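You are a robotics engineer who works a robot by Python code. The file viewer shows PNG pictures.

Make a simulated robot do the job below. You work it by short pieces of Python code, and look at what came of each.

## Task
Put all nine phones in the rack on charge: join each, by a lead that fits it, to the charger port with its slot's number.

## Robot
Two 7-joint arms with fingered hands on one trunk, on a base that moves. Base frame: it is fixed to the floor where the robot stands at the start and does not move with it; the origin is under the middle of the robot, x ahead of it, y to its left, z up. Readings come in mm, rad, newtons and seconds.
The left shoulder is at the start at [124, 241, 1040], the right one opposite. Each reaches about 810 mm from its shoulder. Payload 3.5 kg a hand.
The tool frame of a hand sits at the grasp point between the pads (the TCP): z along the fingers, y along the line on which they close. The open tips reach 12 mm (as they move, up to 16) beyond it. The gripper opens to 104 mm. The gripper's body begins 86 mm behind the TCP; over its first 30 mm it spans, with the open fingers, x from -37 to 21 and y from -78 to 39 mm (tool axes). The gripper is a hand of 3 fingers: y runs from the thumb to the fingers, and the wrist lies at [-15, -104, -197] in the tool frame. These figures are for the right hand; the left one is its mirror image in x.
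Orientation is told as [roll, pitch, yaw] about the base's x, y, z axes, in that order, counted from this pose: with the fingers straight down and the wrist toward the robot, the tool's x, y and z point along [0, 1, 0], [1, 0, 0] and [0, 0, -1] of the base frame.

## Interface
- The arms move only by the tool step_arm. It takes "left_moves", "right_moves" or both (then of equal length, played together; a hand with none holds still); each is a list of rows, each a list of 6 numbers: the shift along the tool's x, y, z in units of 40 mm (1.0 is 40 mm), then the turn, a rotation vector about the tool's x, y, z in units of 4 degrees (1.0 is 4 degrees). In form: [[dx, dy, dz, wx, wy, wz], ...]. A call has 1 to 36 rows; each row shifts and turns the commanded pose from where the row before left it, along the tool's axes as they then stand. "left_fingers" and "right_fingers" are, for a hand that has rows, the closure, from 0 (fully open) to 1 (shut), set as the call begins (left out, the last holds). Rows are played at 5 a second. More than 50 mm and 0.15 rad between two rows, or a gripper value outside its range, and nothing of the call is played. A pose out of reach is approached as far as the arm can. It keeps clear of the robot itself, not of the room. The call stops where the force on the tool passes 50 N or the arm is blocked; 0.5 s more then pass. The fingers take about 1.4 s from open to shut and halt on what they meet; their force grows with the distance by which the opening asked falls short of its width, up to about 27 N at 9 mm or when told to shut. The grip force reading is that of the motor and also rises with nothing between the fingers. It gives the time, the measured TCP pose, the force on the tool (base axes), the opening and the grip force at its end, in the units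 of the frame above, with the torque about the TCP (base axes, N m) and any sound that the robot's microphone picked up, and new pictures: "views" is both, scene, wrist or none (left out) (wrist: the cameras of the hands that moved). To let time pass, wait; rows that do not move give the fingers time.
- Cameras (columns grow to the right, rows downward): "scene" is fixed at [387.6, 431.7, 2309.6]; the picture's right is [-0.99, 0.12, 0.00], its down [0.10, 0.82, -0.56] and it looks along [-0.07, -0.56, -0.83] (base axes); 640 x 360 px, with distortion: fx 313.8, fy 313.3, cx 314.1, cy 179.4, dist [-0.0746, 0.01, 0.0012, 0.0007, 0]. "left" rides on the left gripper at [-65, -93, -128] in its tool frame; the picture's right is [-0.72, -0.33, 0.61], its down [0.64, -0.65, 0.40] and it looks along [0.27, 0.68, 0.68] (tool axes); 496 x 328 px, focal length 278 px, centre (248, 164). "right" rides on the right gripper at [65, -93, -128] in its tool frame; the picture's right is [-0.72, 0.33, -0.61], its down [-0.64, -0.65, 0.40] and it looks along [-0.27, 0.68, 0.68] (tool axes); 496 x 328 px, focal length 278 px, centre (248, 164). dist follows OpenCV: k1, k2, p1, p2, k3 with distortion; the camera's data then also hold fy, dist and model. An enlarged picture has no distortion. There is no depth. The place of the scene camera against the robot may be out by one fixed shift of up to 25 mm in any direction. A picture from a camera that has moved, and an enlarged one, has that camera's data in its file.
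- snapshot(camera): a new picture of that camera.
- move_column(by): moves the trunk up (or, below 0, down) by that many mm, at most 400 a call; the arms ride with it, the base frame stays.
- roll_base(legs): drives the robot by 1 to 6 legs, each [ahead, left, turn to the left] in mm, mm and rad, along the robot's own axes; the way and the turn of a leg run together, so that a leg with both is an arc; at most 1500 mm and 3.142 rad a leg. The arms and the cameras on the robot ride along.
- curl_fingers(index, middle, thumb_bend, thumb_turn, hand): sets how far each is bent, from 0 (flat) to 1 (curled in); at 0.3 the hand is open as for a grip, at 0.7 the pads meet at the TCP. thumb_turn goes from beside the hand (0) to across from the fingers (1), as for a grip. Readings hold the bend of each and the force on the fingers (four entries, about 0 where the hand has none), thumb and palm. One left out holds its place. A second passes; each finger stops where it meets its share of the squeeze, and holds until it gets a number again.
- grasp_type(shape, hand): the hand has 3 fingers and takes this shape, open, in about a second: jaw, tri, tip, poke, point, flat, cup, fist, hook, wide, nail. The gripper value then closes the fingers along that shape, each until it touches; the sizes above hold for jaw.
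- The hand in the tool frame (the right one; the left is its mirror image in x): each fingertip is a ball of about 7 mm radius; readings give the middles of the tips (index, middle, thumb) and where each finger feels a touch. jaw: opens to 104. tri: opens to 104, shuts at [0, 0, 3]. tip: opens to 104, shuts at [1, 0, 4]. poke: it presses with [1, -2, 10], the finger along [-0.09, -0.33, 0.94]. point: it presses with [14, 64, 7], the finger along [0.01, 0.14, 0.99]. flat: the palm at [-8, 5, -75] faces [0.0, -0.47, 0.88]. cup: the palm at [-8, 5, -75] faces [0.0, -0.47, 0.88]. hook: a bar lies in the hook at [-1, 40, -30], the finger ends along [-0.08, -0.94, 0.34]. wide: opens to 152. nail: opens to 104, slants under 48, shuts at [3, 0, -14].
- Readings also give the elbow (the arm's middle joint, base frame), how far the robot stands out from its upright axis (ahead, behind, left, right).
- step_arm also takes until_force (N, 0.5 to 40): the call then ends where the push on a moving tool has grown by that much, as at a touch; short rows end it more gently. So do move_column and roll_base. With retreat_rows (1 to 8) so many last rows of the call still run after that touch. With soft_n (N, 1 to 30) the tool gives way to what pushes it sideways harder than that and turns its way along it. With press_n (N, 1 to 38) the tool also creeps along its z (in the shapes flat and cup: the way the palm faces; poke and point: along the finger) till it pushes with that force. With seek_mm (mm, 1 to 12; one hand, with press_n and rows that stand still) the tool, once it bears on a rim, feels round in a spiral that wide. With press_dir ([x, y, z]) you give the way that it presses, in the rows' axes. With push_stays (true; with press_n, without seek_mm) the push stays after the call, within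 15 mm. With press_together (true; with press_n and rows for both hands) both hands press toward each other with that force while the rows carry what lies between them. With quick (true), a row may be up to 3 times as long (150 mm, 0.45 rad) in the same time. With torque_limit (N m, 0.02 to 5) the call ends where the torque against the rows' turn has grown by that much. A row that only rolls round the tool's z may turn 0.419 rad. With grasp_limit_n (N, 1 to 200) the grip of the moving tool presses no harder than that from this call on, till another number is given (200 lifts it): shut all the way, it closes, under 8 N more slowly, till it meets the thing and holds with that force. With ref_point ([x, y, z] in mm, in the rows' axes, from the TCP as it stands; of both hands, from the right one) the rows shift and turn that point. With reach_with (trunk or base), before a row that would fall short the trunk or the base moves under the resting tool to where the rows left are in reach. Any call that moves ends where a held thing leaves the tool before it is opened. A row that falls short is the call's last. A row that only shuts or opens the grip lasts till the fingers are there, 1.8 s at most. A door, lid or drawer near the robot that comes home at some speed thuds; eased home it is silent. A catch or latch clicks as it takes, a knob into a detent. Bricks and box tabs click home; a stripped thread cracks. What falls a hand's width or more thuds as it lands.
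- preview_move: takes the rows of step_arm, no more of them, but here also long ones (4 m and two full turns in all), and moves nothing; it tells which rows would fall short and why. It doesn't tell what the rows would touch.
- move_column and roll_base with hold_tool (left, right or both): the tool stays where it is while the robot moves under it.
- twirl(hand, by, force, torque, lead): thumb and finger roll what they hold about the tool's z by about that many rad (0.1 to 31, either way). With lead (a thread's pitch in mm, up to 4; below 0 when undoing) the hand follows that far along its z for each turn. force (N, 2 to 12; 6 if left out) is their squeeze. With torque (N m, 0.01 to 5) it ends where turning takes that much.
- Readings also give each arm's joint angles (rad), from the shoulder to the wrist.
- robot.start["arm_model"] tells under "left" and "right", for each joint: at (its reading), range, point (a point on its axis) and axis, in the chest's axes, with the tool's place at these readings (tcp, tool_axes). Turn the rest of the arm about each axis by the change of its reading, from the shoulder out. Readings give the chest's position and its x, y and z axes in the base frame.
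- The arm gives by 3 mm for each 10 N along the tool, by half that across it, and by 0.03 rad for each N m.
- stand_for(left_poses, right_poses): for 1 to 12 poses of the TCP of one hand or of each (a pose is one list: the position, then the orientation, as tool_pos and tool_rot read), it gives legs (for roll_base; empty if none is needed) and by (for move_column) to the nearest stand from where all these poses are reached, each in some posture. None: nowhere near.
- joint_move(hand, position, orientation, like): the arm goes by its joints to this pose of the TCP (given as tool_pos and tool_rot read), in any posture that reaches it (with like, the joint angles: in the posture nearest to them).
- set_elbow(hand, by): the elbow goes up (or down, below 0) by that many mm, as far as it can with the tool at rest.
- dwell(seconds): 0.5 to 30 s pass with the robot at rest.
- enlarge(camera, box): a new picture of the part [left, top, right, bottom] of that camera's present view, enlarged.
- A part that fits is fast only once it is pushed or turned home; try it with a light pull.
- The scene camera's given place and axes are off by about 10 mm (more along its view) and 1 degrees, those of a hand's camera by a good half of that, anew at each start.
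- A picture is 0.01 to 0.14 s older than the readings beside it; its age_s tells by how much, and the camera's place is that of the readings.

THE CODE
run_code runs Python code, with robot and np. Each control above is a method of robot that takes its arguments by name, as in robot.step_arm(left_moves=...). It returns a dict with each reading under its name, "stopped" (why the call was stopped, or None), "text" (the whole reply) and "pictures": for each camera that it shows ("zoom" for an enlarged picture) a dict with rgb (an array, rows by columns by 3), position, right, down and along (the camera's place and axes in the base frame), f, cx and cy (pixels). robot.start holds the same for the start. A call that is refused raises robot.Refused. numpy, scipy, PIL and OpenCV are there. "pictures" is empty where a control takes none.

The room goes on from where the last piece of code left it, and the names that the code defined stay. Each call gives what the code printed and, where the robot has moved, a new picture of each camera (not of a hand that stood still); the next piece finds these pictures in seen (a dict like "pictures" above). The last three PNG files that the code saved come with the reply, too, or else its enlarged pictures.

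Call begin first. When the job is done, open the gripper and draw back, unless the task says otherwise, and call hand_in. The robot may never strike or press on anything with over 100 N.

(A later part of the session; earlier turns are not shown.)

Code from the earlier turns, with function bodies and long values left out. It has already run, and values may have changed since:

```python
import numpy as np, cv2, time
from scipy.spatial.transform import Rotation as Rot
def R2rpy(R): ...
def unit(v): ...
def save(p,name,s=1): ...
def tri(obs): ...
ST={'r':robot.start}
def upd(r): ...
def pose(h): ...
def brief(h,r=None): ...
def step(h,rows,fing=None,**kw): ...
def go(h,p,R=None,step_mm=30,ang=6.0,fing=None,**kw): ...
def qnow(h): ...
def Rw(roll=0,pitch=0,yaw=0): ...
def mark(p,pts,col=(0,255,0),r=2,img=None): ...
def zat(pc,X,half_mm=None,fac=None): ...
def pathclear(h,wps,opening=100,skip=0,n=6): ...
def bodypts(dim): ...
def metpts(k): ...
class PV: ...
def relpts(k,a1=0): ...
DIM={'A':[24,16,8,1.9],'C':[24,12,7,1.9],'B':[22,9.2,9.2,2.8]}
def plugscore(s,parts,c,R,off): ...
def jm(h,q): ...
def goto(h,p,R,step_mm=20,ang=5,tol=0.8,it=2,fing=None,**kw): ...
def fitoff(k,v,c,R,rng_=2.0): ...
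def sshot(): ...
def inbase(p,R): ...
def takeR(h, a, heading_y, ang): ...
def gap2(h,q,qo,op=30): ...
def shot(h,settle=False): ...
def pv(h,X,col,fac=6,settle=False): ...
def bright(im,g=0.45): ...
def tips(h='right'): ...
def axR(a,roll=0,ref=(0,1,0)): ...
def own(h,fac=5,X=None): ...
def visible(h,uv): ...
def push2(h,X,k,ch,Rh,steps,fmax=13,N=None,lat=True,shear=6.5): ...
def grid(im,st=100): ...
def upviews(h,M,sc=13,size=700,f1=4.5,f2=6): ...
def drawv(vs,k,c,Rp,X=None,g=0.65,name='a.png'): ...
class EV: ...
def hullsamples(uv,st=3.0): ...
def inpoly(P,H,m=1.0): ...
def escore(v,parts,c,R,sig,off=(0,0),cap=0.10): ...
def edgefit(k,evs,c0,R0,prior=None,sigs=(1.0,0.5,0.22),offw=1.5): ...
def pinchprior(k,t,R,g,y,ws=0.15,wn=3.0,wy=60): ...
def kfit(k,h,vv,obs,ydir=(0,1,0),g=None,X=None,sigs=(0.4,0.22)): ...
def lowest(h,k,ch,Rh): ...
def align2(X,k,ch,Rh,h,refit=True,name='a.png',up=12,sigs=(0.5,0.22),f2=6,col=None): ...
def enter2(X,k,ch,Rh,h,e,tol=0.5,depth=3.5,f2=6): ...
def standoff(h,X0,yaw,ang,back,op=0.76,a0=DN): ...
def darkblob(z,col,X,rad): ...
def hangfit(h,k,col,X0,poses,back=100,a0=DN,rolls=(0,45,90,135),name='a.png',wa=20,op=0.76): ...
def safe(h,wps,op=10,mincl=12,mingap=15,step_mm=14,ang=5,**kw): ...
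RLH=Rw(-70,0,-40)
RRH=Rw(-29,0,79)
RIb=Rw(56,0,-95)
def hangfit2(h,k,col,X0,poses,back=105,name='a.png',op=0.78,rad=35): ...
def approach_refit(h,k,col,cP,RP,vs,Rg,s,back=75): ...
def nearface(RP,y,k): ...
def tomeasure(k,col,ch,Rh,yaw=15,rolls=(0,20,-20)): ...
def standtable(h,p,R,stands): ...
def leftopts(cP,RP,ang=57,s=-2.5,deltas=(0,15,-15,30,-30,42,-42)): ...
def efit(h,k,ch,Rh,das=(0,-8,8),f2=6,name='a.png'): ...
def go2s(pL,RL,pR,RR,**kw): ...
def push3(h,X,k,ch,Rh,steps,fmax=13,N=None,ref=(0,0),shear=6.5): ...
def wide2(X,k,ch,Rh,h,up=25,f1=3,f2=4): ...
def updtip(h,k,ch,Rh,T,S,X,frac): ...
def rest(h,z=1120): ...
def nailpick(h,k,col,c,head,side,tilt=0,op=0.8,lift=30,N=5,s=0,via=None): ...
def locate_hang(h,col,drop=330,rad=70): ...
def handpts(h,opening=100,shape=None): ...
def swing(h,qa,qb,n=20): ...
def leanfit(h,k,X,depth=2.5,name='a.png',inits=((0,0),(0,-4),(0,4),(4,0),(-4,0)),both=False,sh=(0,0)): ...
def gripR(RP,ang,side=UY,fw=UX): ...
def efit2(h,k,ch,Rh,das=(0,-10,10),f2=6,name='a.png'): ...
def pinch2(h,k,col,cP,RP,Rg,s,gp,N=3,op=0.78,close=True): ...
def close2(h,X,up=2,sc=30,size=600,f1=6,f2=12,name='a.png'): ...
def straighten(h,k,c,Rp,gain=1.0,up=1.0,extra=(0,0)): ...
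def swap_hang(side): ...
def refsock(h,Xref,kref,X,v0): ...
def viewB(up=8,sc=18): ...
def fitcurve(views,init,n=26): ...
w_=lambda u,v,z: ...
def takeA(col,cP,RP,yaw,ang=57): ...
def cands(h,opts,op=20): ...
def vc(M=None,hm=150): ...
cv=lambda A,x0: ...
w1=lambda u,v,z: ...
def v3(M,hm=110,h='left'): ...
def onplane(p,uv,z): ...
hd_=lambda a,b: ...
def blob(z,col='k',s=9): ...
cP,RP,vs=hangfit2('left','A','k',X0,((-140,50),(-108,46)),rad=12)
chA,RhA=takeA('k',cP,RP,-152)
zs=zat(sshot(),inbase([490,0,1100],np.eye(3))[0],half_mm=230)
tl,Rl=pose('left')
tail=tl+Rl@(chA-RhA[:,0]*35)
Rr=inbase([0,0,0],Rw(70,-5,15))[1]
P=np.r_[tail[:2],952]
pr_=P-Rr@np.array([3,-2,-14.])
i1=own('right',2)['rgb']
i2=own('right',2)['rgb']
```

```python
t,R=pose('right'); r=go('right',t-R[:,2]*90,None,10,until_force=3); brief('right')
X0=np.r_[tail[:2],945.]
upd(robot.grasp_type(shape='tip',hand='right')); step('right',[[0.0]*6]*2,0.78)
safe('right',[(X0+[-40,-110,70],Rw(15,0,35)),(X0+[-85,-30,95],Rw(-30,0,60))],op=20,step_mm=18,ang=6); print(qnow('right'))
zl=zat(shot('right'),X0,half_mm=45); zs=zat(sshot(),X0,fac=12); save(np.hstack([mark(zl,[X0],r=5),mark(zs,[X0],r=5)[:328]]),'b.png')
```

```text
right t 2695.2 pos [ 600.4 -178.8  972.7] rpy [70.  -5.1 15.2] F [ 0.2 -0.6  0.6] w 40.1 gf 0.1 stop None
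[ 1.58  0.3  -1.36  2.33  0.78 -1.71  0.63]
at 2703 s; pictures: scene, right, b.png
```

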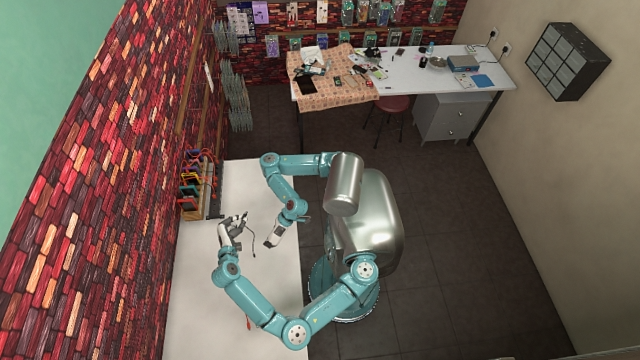

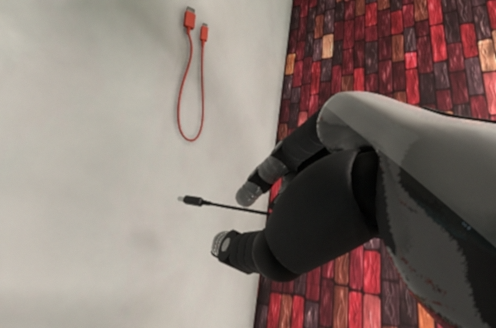

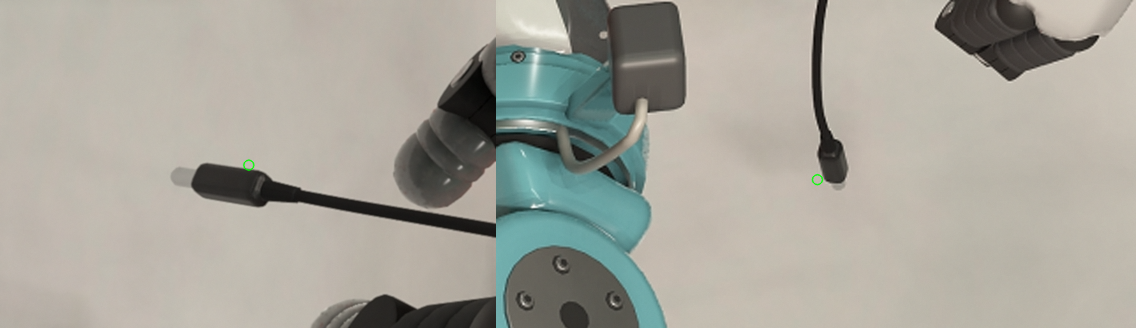

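```python
X0,res=tri([(zl,(230,185)),(zs,(336,162))]); print(X0,res)
cP,RP,vs=hangfit2('right','B','k',X0,((60,40),(105,38)),rad=10)
for yaw in (45,60,75,90,105):
    Rg=takeR('right',RP[:,0],yaw,33); e,cl,q=pathclear('right',[(cP-Rg[:,2]*55,Rg),(cP,Rg)],20); print(yaw,round(e,1),round(cl),q,round(jm('right',q),2),round(gap2('right',q,qnow('left'))))
print(np.degrees(R2rpy(RRH)),np.degrees(R2rpy(RLH)),np.degrees(R2rpy(RIb)))
```

```text
[ 577.49 -118.97  944.16] [0.08 0.08]
standoff 0.0 154 128 [ 1.78  0.07 -1.65  2.13  0.69 -1.62  0.79]
standoff 0.0 154 140 [ 1.67  0.65 -1.54  2.29  1.04 -0.84 -0.22]
-466.4 [ 578.5  -120.49  943.56] [-0.02  0.08 -1.  ] face 63 [ 0.27 -0.04 -0.37 -0.1 ]
-465.1 [ 578.6  -120.46  943.24] [-0.    0.09 -1.  ] face 99 [ 0.41 -0.01 -0.47 -0.18]
-465.1 [ 578.64 -120.47  943.23] [-0.    0.09 -1.  ] face 99 [ 0.42 -0.   -0.47 -0.21]
45 0.0 72 [ 1.5   0.21 -1.64  1.95  0.51 -1.51  0.85] 0.49 132
60 0.0 72 [ 1.4   0.33 -1.55  2.02  0.47 -1.32  0.56] 0.49 138
75 0.0 71 [ 1.4   0.45 -1.53  2.04  0.56 -1.07  0.3 ] 0.47 145
90 0.0 71 [ 1.42  0.53 -1.55  2.01  0.77 -0.8  -0.04] 0.5 151
105 0.0 71 [ 1.49  0.57 -1.61  1.92  1.18 -0.59 -0.55] 0.59 152
[-29.   0.  79.] [-70.   0. -40.] [ 56.   0. -95.]
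at 2709 s; pictures: scene, right, a.png
```

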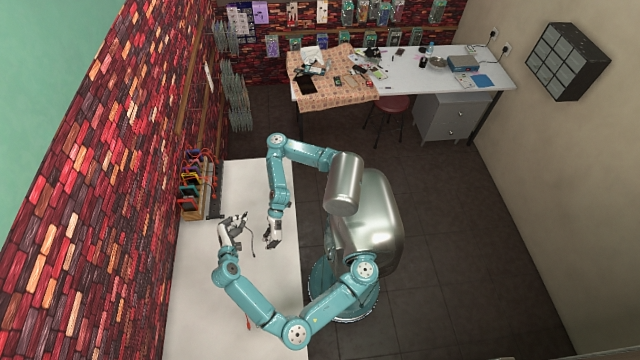

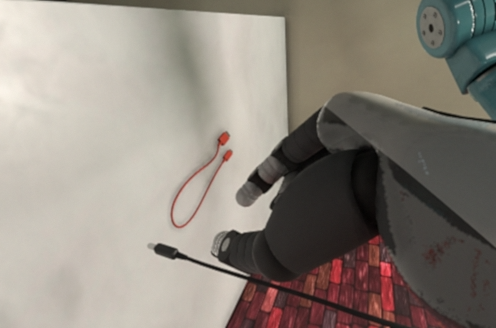

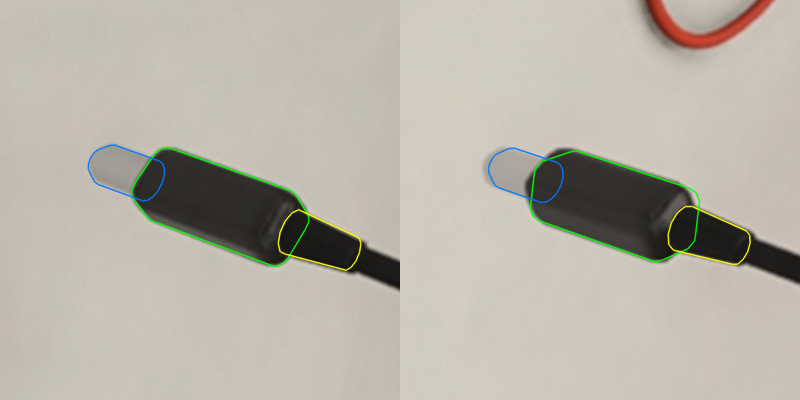

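```python
Rg=takeR('right',RP[:,0],80,33)
cP,RP,vs=approach_refit('right','B','k',cP,RP,vs,Rg,-4.5,back=55); print('face',round(np.degrees(np.arctan2(RP[1,2],RP[0,2]))%90))
z=zat(shot('right'),cP,fac=10); save(bright(z['rgb'],0.5),'a.png',2)
for r_ in range(0,90,10):
    Rp=axR(RP[:,0],0); y=np.array([np.cos(np.radians(r_)),np.sin(np.radians(r_)),0]); a=RP[:,0]; y=unit(y-a*(y@a)); Rp=np.array([a,np.cross(y,a),y]).T
    parts=[bodypts(DIM['B']),relpts('B'),metpts('B')]; print(r_,[round(plugscore(v,parts,cP,Rp,fitoff('B',v,cP,Rp,1.0))) for v in vs])
```

```text
refit [ 0.24 -0.28 -0.07] [-0.01  0.08 -1.  ] roll change 0 [ 0.26 -0.29 -0.37 -0.51  0.14  0.62]
face 63
0 [216, 229, 171]
10 [215, 232, 176]
20 [211, 228, 177]
30 [208, 218, 183]
40 [209, 213, 182]
50 [214, 222, 178]
60 [221, 227, 174]
70 [222, 228, 170]
80 [215, 227, 172]
at 2712 s; pictures: scene, right, b.png, a.png
```

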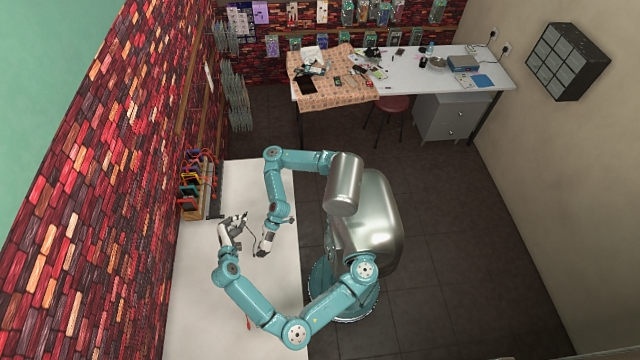

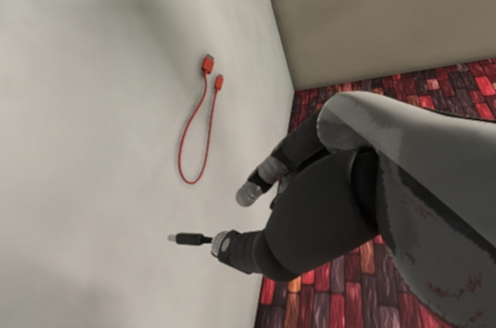

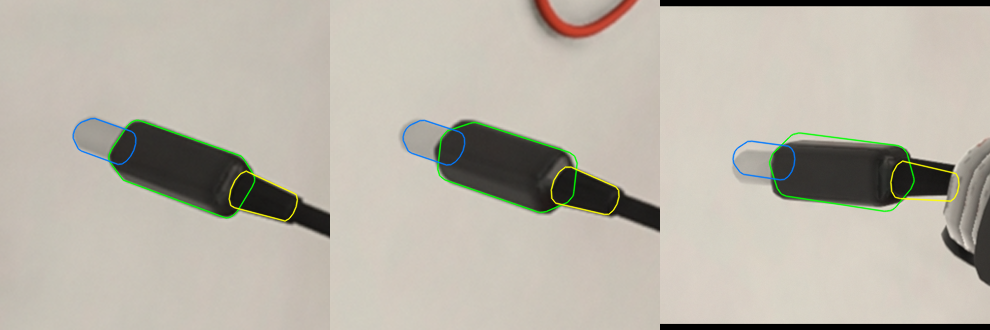

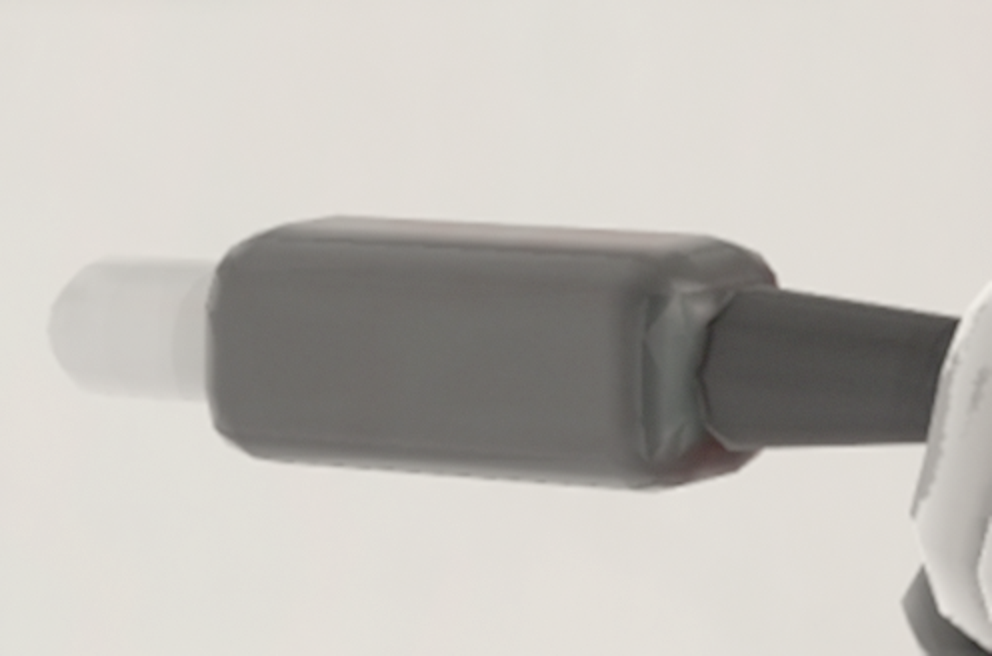

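```python
d=cP-z['position']; print('camera azimuth',np.degrees(np.arctan2(d[1],d[0])))
z['tool']=pose('right'); ims=[]
def faceR(a,r_):
    y=np.array([np.cos(np.radians(r_)),np.sin(np.radians(r_)),0]); y=unit(y-a*(y@a)); return np.array([a,np.cross(y,a),y]).T
ev=[EV(z,z['tool'],'right')]
for r_ in (20,30,40,50):
    Rp=faceR(RP[:,0],r_); s,c,R2,off=edgefit('B',ev,cP,Rp,lambda c_,R_: 0.3*np.sum((c_-cP)**2)+3000*(1-(R_[:,2]@Rp[:,2])**2)+100*np.sum((R_[:,0]-Rp[:,0])**2),sigs=(0.8,0.4,0.2),offw=1.0)
    print(r_,round(s,1),c-cP,R2[:,0],off.ravel()); z2=dict(z); z2['rgb']=bright(z['rgb'],0.5); ims.append(PV(z2,'k').draw('B',c,R2,off[0]))
save(np.vstack([np.hstack(ims[:2]),np.hstack(ims[2:])]),'a.png',1.3)
```

```text
camera azimuth 24.125043940197195
20 -46.3 [ 0.59 -0.41 -0.11] [ 0.02  0.02 -1.  ] [-0.01  0.33]
30 -49.9 [ 0.56 -0.31 -0.06] [ 0.02  0.03 -1.  ] [-0.11  0.44]
40 -51.5 [ 0.17 -0.28  0.41] [ 0.02  0.03 -1.  ] [-0.27  0.52]
50 -49.6 [ 0.56 -0.32 -0.05] [ 0.03  0.03 -1.  ] [-0.11  0.33]
at 2712 s; pictures: a.png
```

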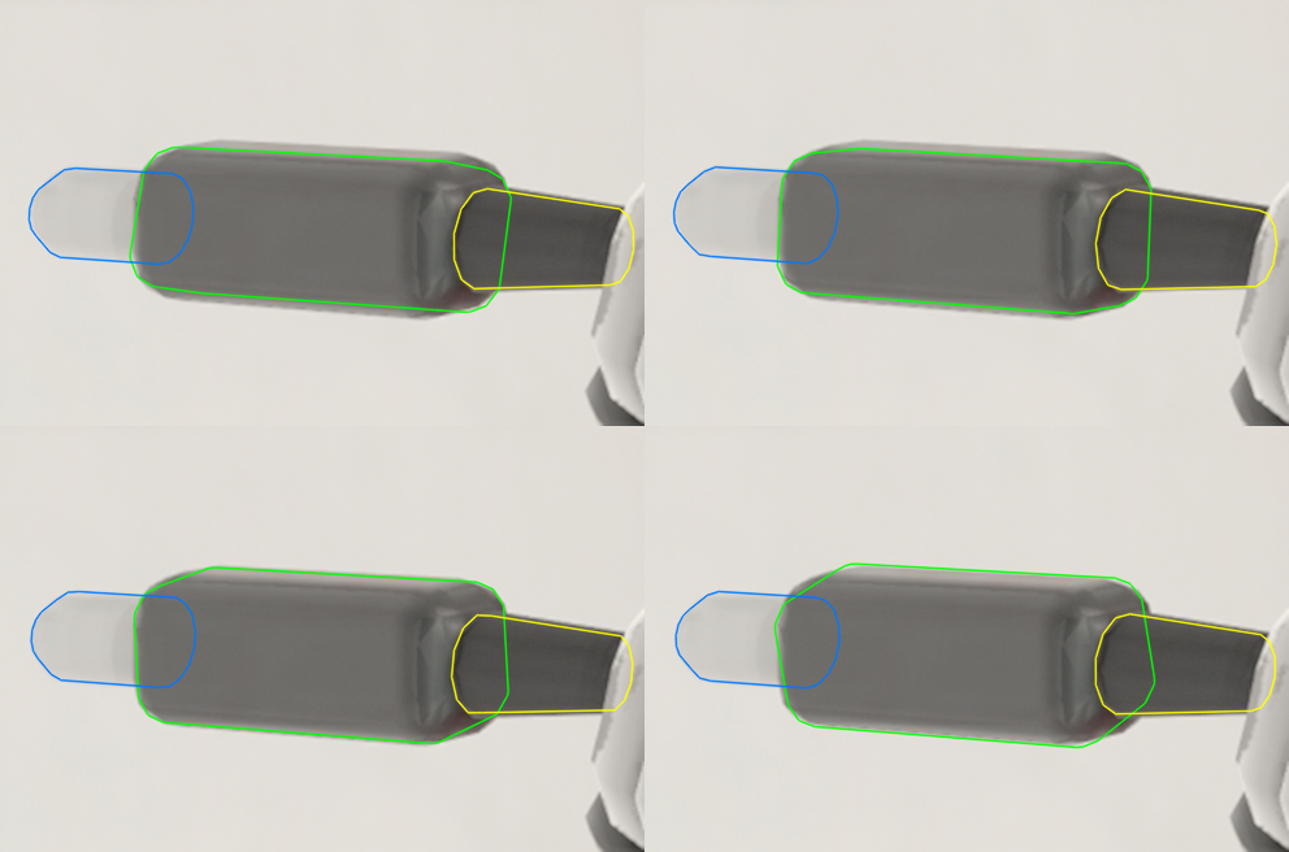

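```python
RP=faceR(unit(np.array([0.01,0.04,-1.])),40); cP=cP+[0.2,-0.2,0.2]
Rg=takeR('right',RP[:,0],42,33); gp=np.array([0,-0.5,3.5]); pg=cP+RP[:,0]*-4.5
safe('right',[(pg-Rg[:,2]*60,Rg)],op=20,mincl=8); print(qnow('right'))
r=go('right',pg-Rg[:,2]*28,Rg,8)
chB,RhB=pinch2('right','B','k',cP,RP,Rg,-4.5,gp,close=False); print(chB,RhB[:,0],tips('right'))
```

```text
[ 1.51  0.07 -1.5   1.95  0.56 -1.78  0.81]
tool err [-0.35  0.6  -0.11] image off [1.32 4.07] total [-3.91 -1.63  0.72]
now [-0.91 -1.77 -0.23]
[ 1.49 -2.24  7.07] [0.54 0.   0.84] ([[0.0, 17.2, 4.2], [-8.8, -4.2, -47.1], [-0.1, -18.8, 3.1]], 23.6, [0.0, 0.1, 0.0, 0.0, 0.1, 0.0], [[3.0, 3.2, -14.3], None, [3.2, -6.0, -14.7]])
at 2719 s; pictures: scene, right, a.png
```

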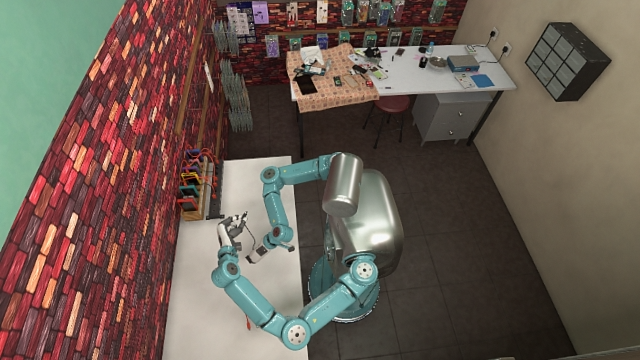

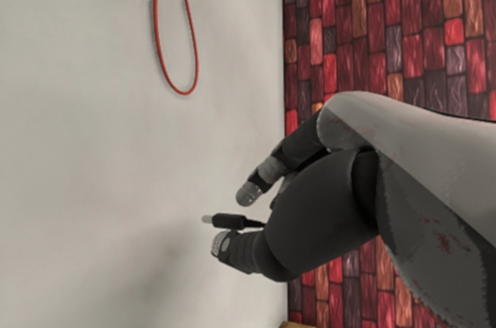

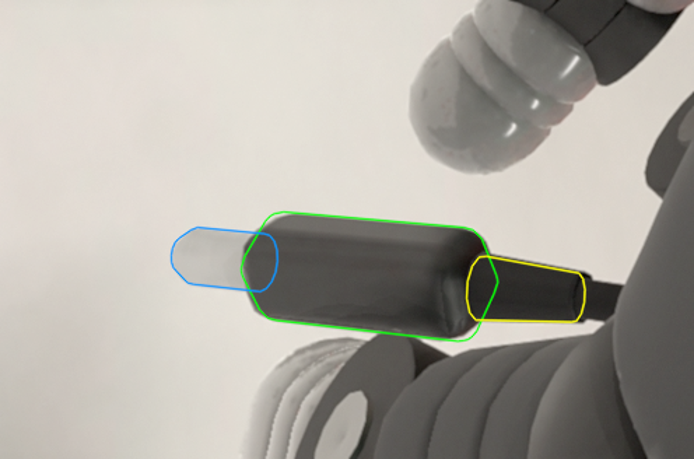

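```python
t,R=pose('right'); f=np.array(ST['r']['right_fingertips']); c=t+R@chB
zs=zat(sshot(),c,fac=24); im=PV(zs,'k').draw('B',c,R@RhB,(0,0)); im=mark(zs,[t+R@f[0],t+R@f[2],t+R@gp],r=6,img=im); save(bright(im,0.7),'a.png',2)
```

```text
at 2719 s; pictures: a.png
```

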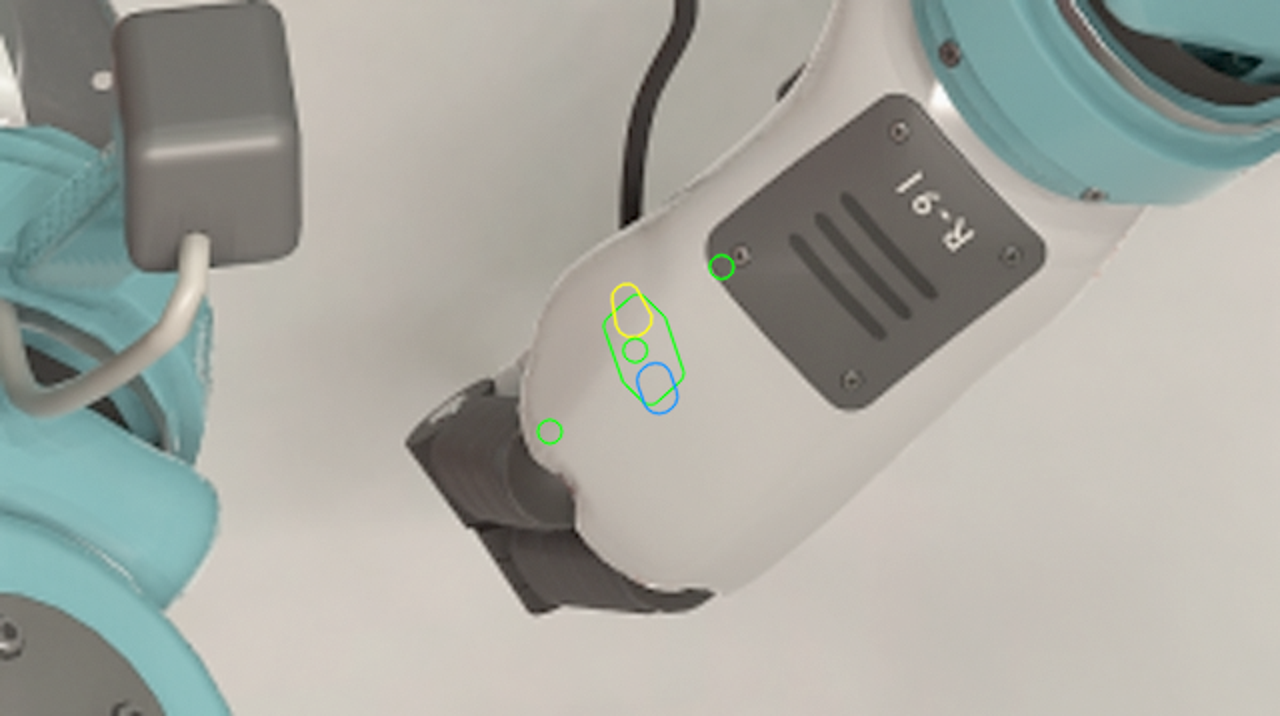

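```python
def incage(h,k,col,ch,Rh,s,name='a.png'):
    # plug between nearly shut tips: fit it with its y tied to the middle of the tips
    upd(robot.dwell(seconds=0.6)); pc=shot(h); t,R=pc['tool']; z=zat(pc,t+R@ch,fac=7); z['tool']=pc['tool']; f=np.array(ST['r'][h+'_fingertips']); g=(f[0]+f[2])/2
    ev=[EV(z,z['tool'],h)]; out=[]; n=unit(np.cross([0,1,0],Rh[:,0])); ch0=ch.copy(); ch0[1]=g[1]
    for dn in (-3,-1.5,0,1.5,3):
        c0=t+R@(ch0+n*dn); R0_=R@Rh
        out.append(edgefit(k,ev,c0,R0_,lambda c_,R_: 0.05*np.sum((c_-c0)**2)+20*((R.T@(c_+R_[:,0]*s-t))[1]-g[1])**2+60*np.sum((R_-R0_)**2)+600*(R_[:,0]@R[:,1])**2,sigs=(0.9,0.5,0.22),offw=200.0))
    sc,c,Rp,off=min(out,key=lambda a:a[0]); ch2,Rh2=R.T@(c-t),R.T@Rp; d=ch2+Rh2[:,0]*s-g
    print('score',round(sc,1),'tips',f[0],f[2],'w',ST['r'][h+'_opening'] if h+'_opening' in ST['r'] else '', 'axis point - tips: n',round(d@n,2),'along',round(d@Rh[:,0],2),'axis',Rh2[:,0].round(2),off.ravel())
    z2=dict(z); z2['rgb']=bright(z['rgb'],0.6); save(PV(z2,'k').draw(k,c,Rp,off[0]),name,2); return ch2,Rh2,d,n
r=step('right',[[0.0]*6]*4,0.90); print(tips('right'))
ch_,Rh_,d,n=incage('right','B','k',chB,RhB,-4.5)
```

```text
([[1.2, 12.8, 3.7], [-8.8, -4.2, -47.1], [0.0, -13.0, 3.0]], 8.8, [0.1, 0.0, 0.0, 0.0, 0.0, 0.0], [[3.0, 3.2, -14.3], None, [3.2, -6.0, -14.7]])
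score -6.2 tips [ 1.2 12.8  3.7] [  0. -13.   3.] w  axis point - tips: n 2.21 along -0.01 axis [ 0.53 -0.01  0.85] [ 0. -0.]
at 2722 s; pictures: scene, right, a.png
```

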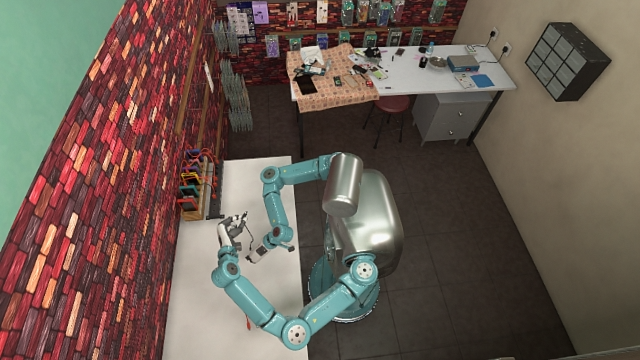

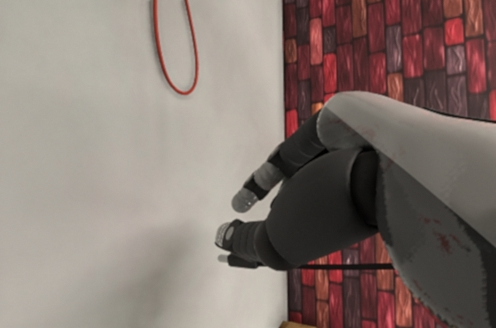

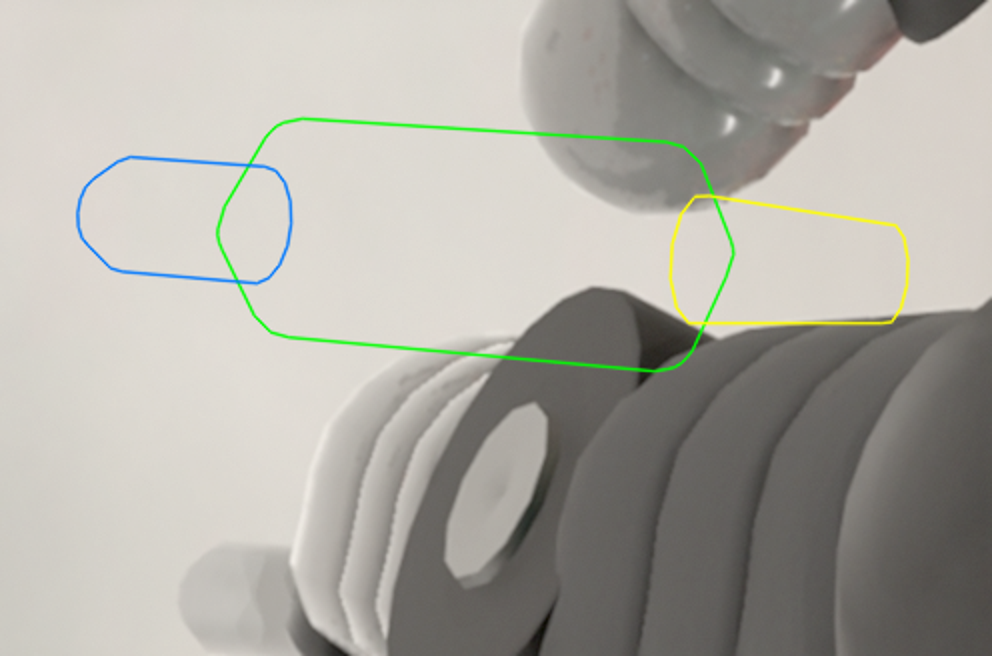

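```python
upd(robot.dwell(seconds=1.5)); pc=shot('right'); t,R=pose('right')
zs=zat(sshot(),t+[0,0,60],fac=12); pl=shot('left'); print(tips('right'))
save(np.hstack([bright(pc['rgb'],0.7),zs['rgb'][:328],bright(pl['rgb'],0.7)]),'a.png',1.2)
```

```text
([[1.2, 12.8, 3.7], [-8.8, -4.2, -47.1], [0.0, -13.0, 3.0]], 8.4, [0.0, 0.1, 0.0, 0.0, 0.1, 0.0], [[3.0, 3.2, -14.3], None, [3.2, -6.0, -14.7]])
at 2727 s; pictures: scene, a.png
```

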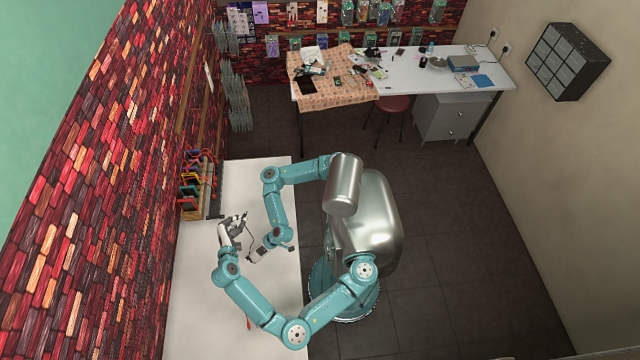

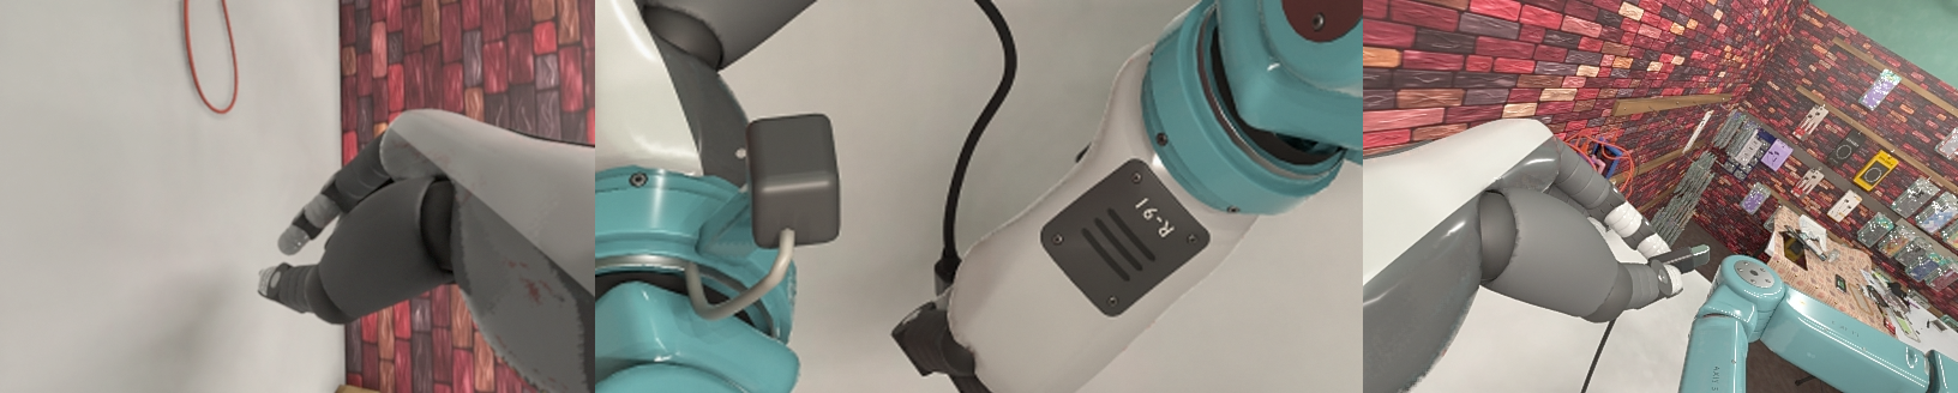

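```python
t,R=pose('right'); r=go('right',t-R[:,2]*25-np.array([R[0,2],R[1,2],0])*60,None,6,until_force=2,fing=0.72); brief('right'); upd(robot.dwell(seconds=4))
ims=[]
for i in range(3):
    upd(robot.dwell(seconds=0.5)); v=pv('right',cP,'k',4,False); o=fitoff('B',v,cP,RP,8); print(o); ims.append(v.draw('B',cP,RP,(0,0)))
save(bright(np.hstack(ims),0.7),'a.png',1.2)
```

```text
right t 2730.1 pos [546.5 -89.4 974.3] rpy [-31.3  -1.7  41.9] F [-0.1 -0.1 -0.3] w 25.5 gf 0.0 stop None
[ 0.81 -0.79]
[ 0.66 -0.34]
[ 0.83 -0.33]
at 2737 s; pictures: scene, right, a.png
```

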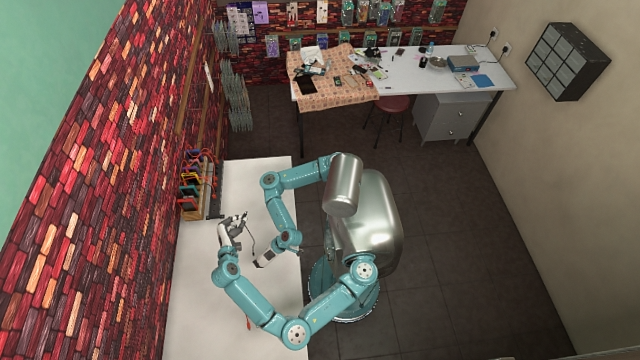

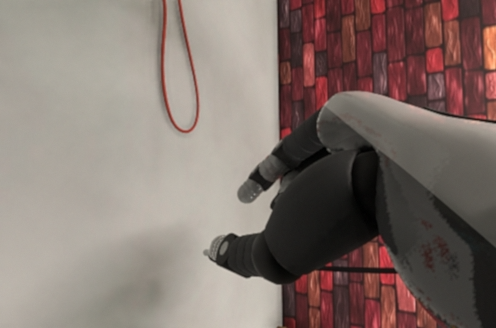

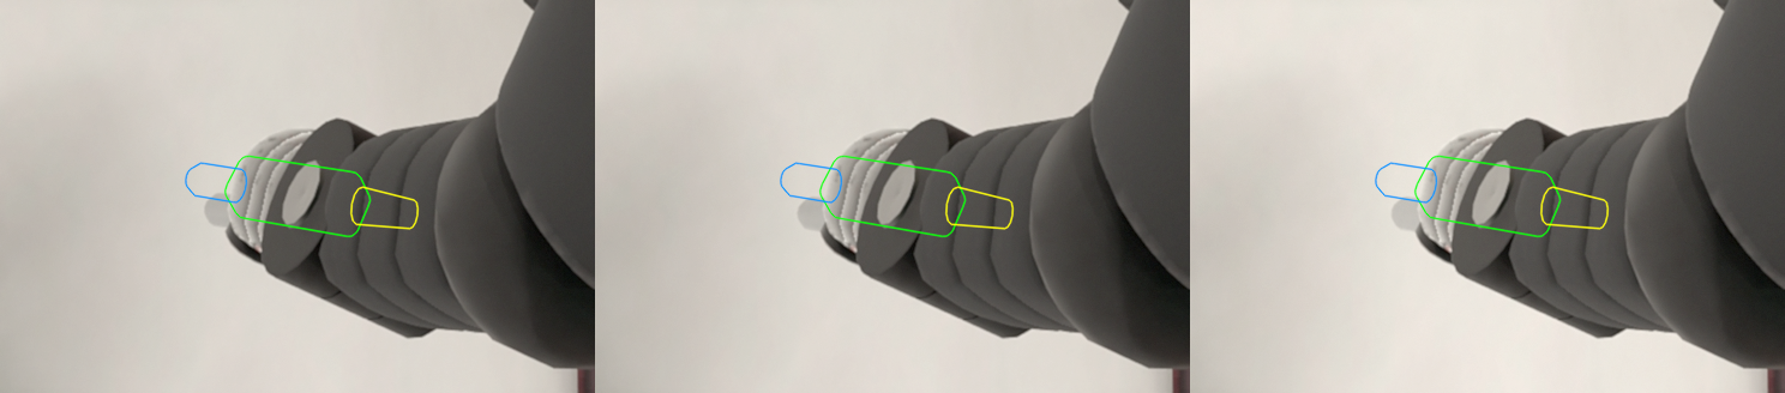

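```python
print(pose('left')[0]-tl)
cP2,RP2,vs=hangfit2('right','B','k',cP,((90,38),(45,38)),rad=10,op=0.75); print(cP2-cP)
for i in range(3):
    upd(robot.dwell(seconds=0.5)); v=pv('right',cP2,'k',5,False); print(fitoff('B',v,cP2,RP2,5))
zs=zat(sshot(),cP2,fac=24); save(bright(PV(zs,'k').draw('B',cP2,RP2,(0,0)),0.7),'b.png',1.2)
```

```text
[ 0.7  0.2 -0.5]
standoff 0.0 112 137 [ 1.69  0.49 -1.54  2.32  0.79 -1.13  0.21]
standoff 0.1 154 106 [ 1.75 -0.06 -1.59  1.93  0.75 -1.8   0.89]
-463.3 [ 577.76 -127.66  946.04] [ 0.1  -0.01 -1.  ] face 180 [-0.03  0.08 -0.08 -0.11]
-463.1 [ 577.88 -127.66  945.93] [ 0.1  -0.01 -1.  ] face 180 [-0.02  0.04 -0.09 -0.06]
-462.7 [ 577.87 -127.67  945.94] [ 0.1  -0.01 -1.  ] face 90 [-0.02  0.03 -0.07 -0.05]
[-1.19 -6.69  2.35]
[-0.11 -0.38]
[-0.15 -0.25]
[-0.19 -0.18]
at 2748 s; pictures: scene, right, a.png, b.png
```

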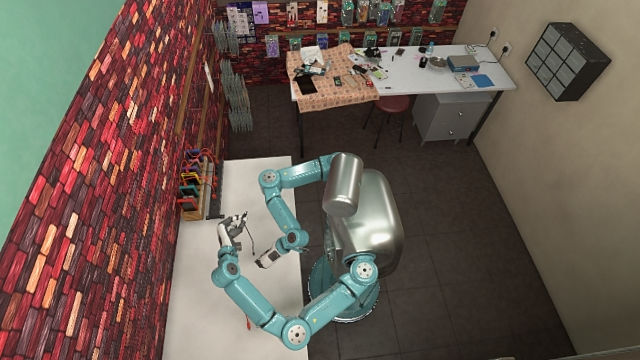

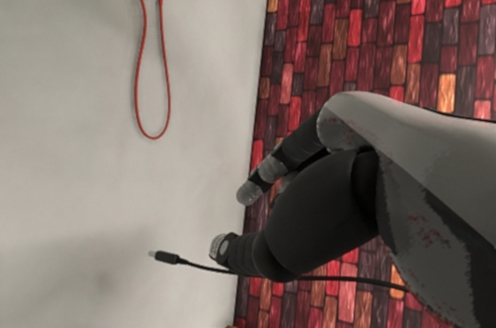

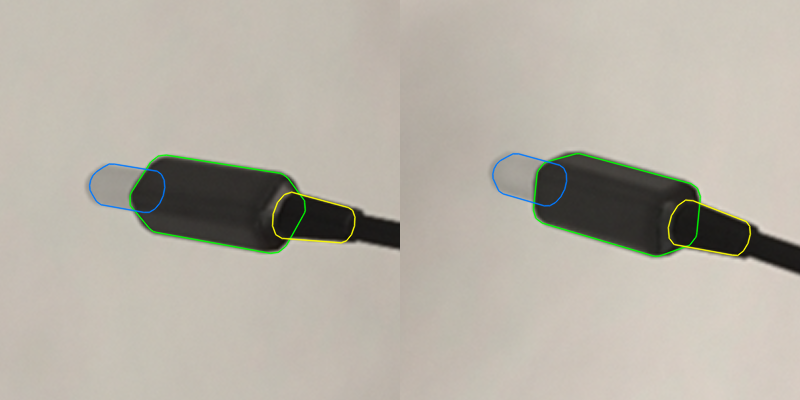

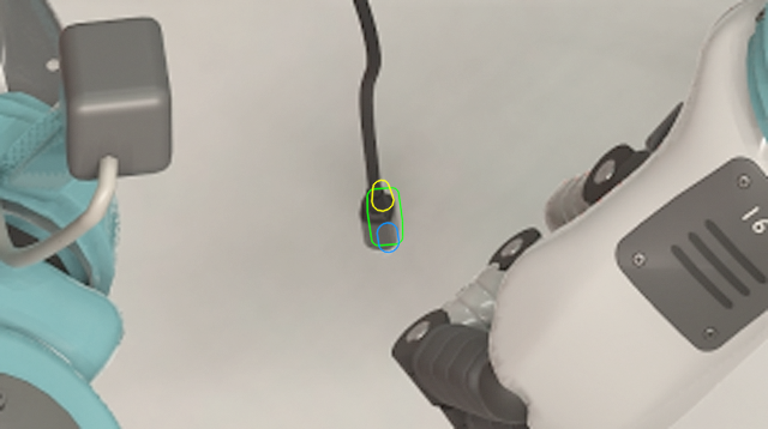

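```python
cP,RP=cP2,faceR(RP2[:,0],90)
Rg=takeR('right',RP[:,0],90,33); gp=np.array([0,-0.5,3.5]); pg=cP+RP[:,0]*-4.5-Rg@gp
t,R=pose('right'); mid=R@Rot.from_rotvec(Rot.from_matrix(R.T@Rg).as_rotvec()*0.5).as_matrix()
safe('right',[(cP-mid[:,2]*100,mid),(pg-Rg[:,2]*60,Rg)],op=20,mincl=8,fing=0.76); print(qnow('right'))
ims=[]
for b in (60,30,14,0):
    goto('right',pg-Rg[:,2]*b,Rg,6,it=2,tol=0.7); v=pv('right',cP,'k',6,True); o=fitoff('B',v,cP,RP,2.4); t,R=v.p['tool']; print(b,o,R.T@(pg-t)); ims.append(v.draw('B',cP,RP,(0,0)))
    if np.linalg.norm(o)>2.5: break
while len(ims)<4: ims.append(ims[-1])
save(bright(np.vstack([np.hstack(ims[:2]),np.hstack(ims[2:])]),0.7),'a.png',1.2)
```

```text
[ 1.7   0.51 -1.65  2.25  0.73 -1.01  0.2 ]
60 [-1.34 -0.93] [-0.4  -1.38 61.19]
30 [-2.8  1.1] [ 1.63  0.67 29.59]
at 2758 s; pictures: scene, right, a.png
```

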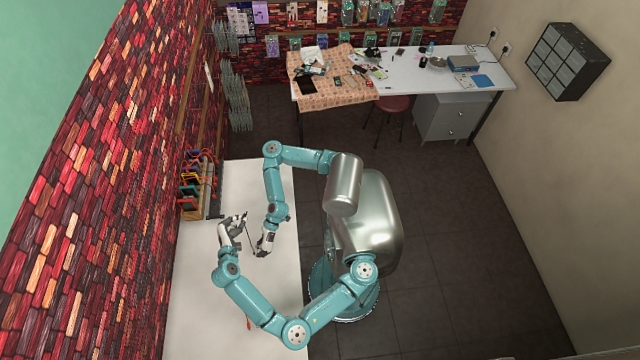

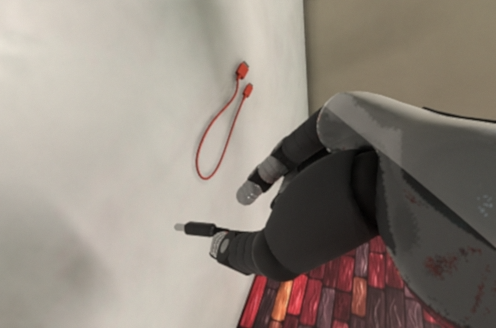

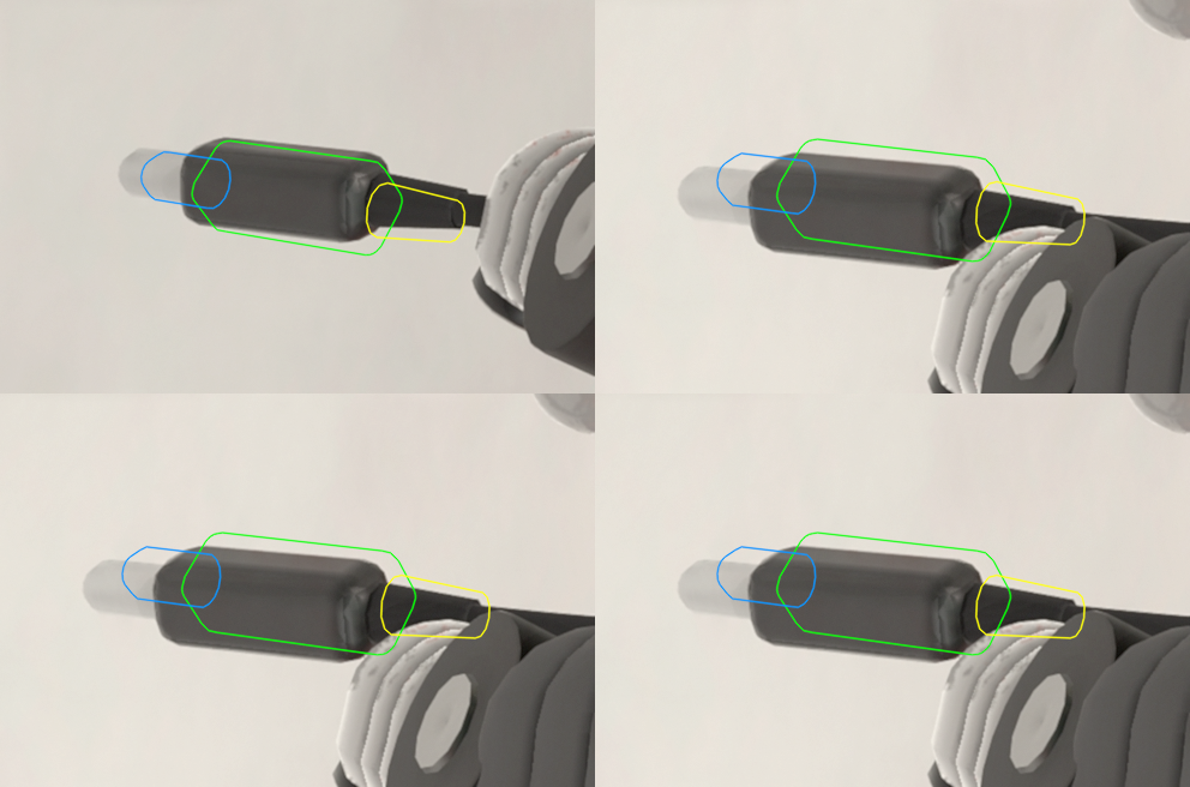

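```python
for i in range(8):
    upd(robot.dwell(seconds=0.5)); v=pv('right',cP,'k',6,False); o=fitoff('B',v,cP,RP,3.5); print(round(ST['r']['time'],1) if 'time' in ST['r'] else '',o)
pc=shot('right'); z=zat(pc,cP,fac=8); z['tool']=pc['tool']; d=cP-z['position']; print('camera azimuth',np.degrees(np.arctan2(d[1],d[0]))); ev=[EV(z,z['tool'],'right')]; ims=[]
c1=cP+z['right']*o[0]+z['down']*o[1]
for r_ in (25,40,55,70):
    Rp=faceR(RP[:,0],r_); s,c,R2,off=edgefit('B',ev,c1,Rp,lambda c_,R_: 0.3*np.sum((c_-c1)**2)+3000*(1-(R_[:,2]@Rp[:,2])**2)+100*np.sum((R_[:,0]-Rp[:,0])**2),sigs=(0.8,0.4,0.2),offw=1.0)
    print(r_,round(s,1),c-cP,R2[:,0],off.ravel()); z2=dict(z); z2['rgb']=bright(z['rgb'],0.5); ims.append(PV(z2,'k').draw('B',c,R2,off[0]))
save(np.vstack([np.hstack(ims[:2]),np.hstack(ims[2:])]),'a.png',1.3)
```

```text
[-2.87  1.23]
 [-2.98  1.13]
 [-3.12  1.03]
 [-3.07  1.06]
 [-3.15  1.09]
 [-3.34  0.94]
 [-3.54  0.68]
 [-3.6  0.6]
camera azimuth 31.377283464817314
25 -46.4 [-0.12 -1.36 -3.9 ] [ 0.11 -0.05 -0.99] [-0.08  0.05]
40 -44.9 [-0.65 -1.47 -3.46] [ 0.11 -0.04 -0.99] [-0.15  0.17]
55 -45.7 [-0.25 -1.19 -3.98] [ 0.12 -0.03 -0.99] [-0.13  0.18]
70 -36.1 [-0.17 -1.28 -4.19] [ 0.13 -0.03 -0.99] [-0.03  0.09]
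at 2766 s; pictures: scene, a.png
```

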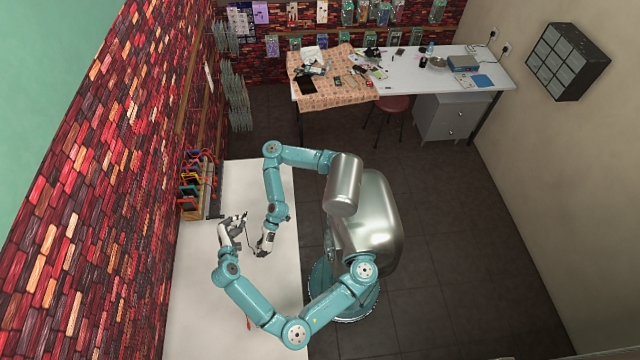

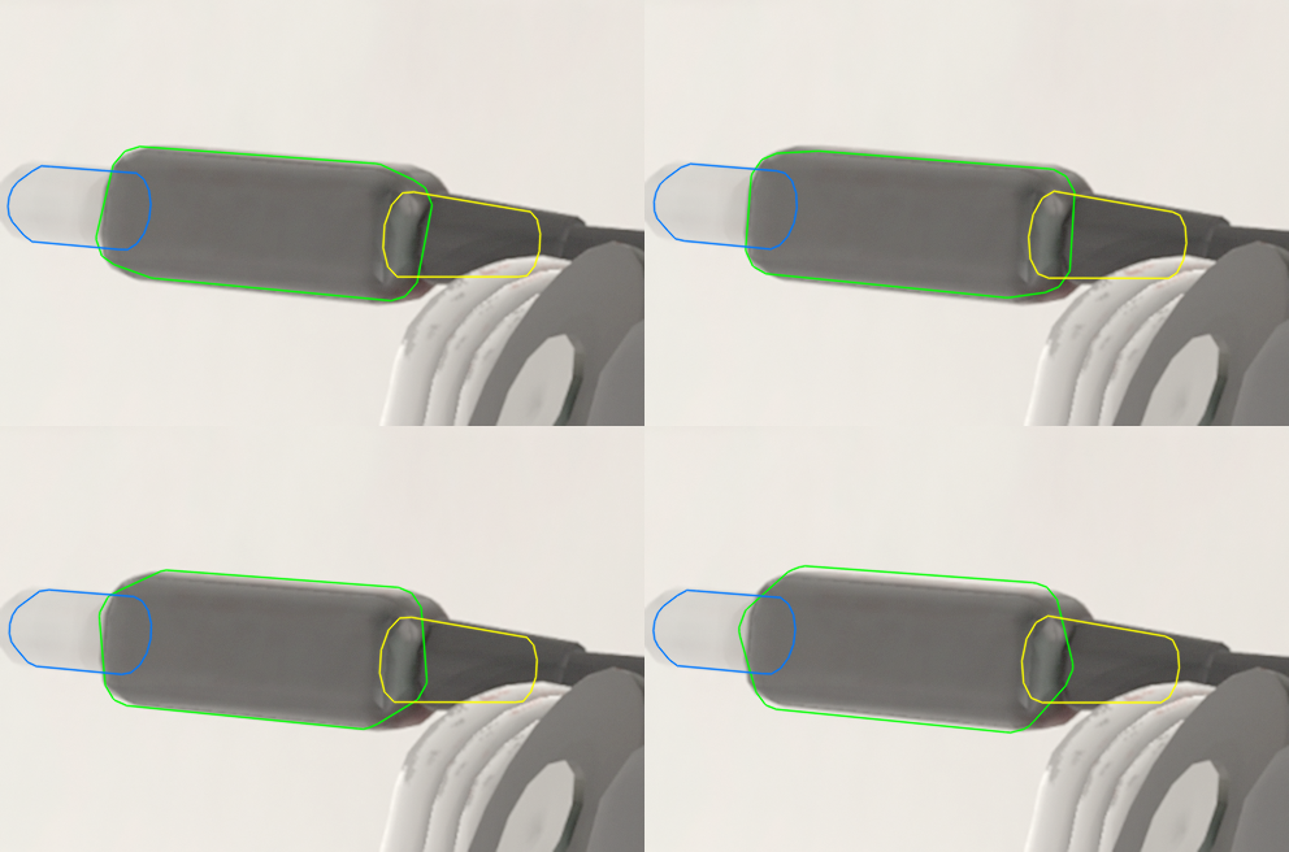

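```python
t,R=pose('right'); r=go('right',t-R[:,2]*45-np.array([R[0,2],R[1,2],0])*15,None,8); ims=[]
for i in range(6):
    upd(robot.dwell(seconds=10)); z=zat(shot('right'),cP,fac=7); ims.append(grid(bright(z['rgb'],0.55)))
save(np.vstack([np.hstack(ims[:3]),np.hstack(ims[3:])]),'a.png',1.0); print(tips('left'))
```

```text
([[-0.9, 8.5, 3.9], [7.4, -3.4, -59.2], [-0.2, -9.3, 2.7]], 2.3, [6.0, 0.0, 0.0, 0.0, 5.9, 0.1], [[-0.9, 5.7, 3.6], None, [-0.3, -3.2, 2.9]])
at 2829 s; pictures: scene, right, a.png
```

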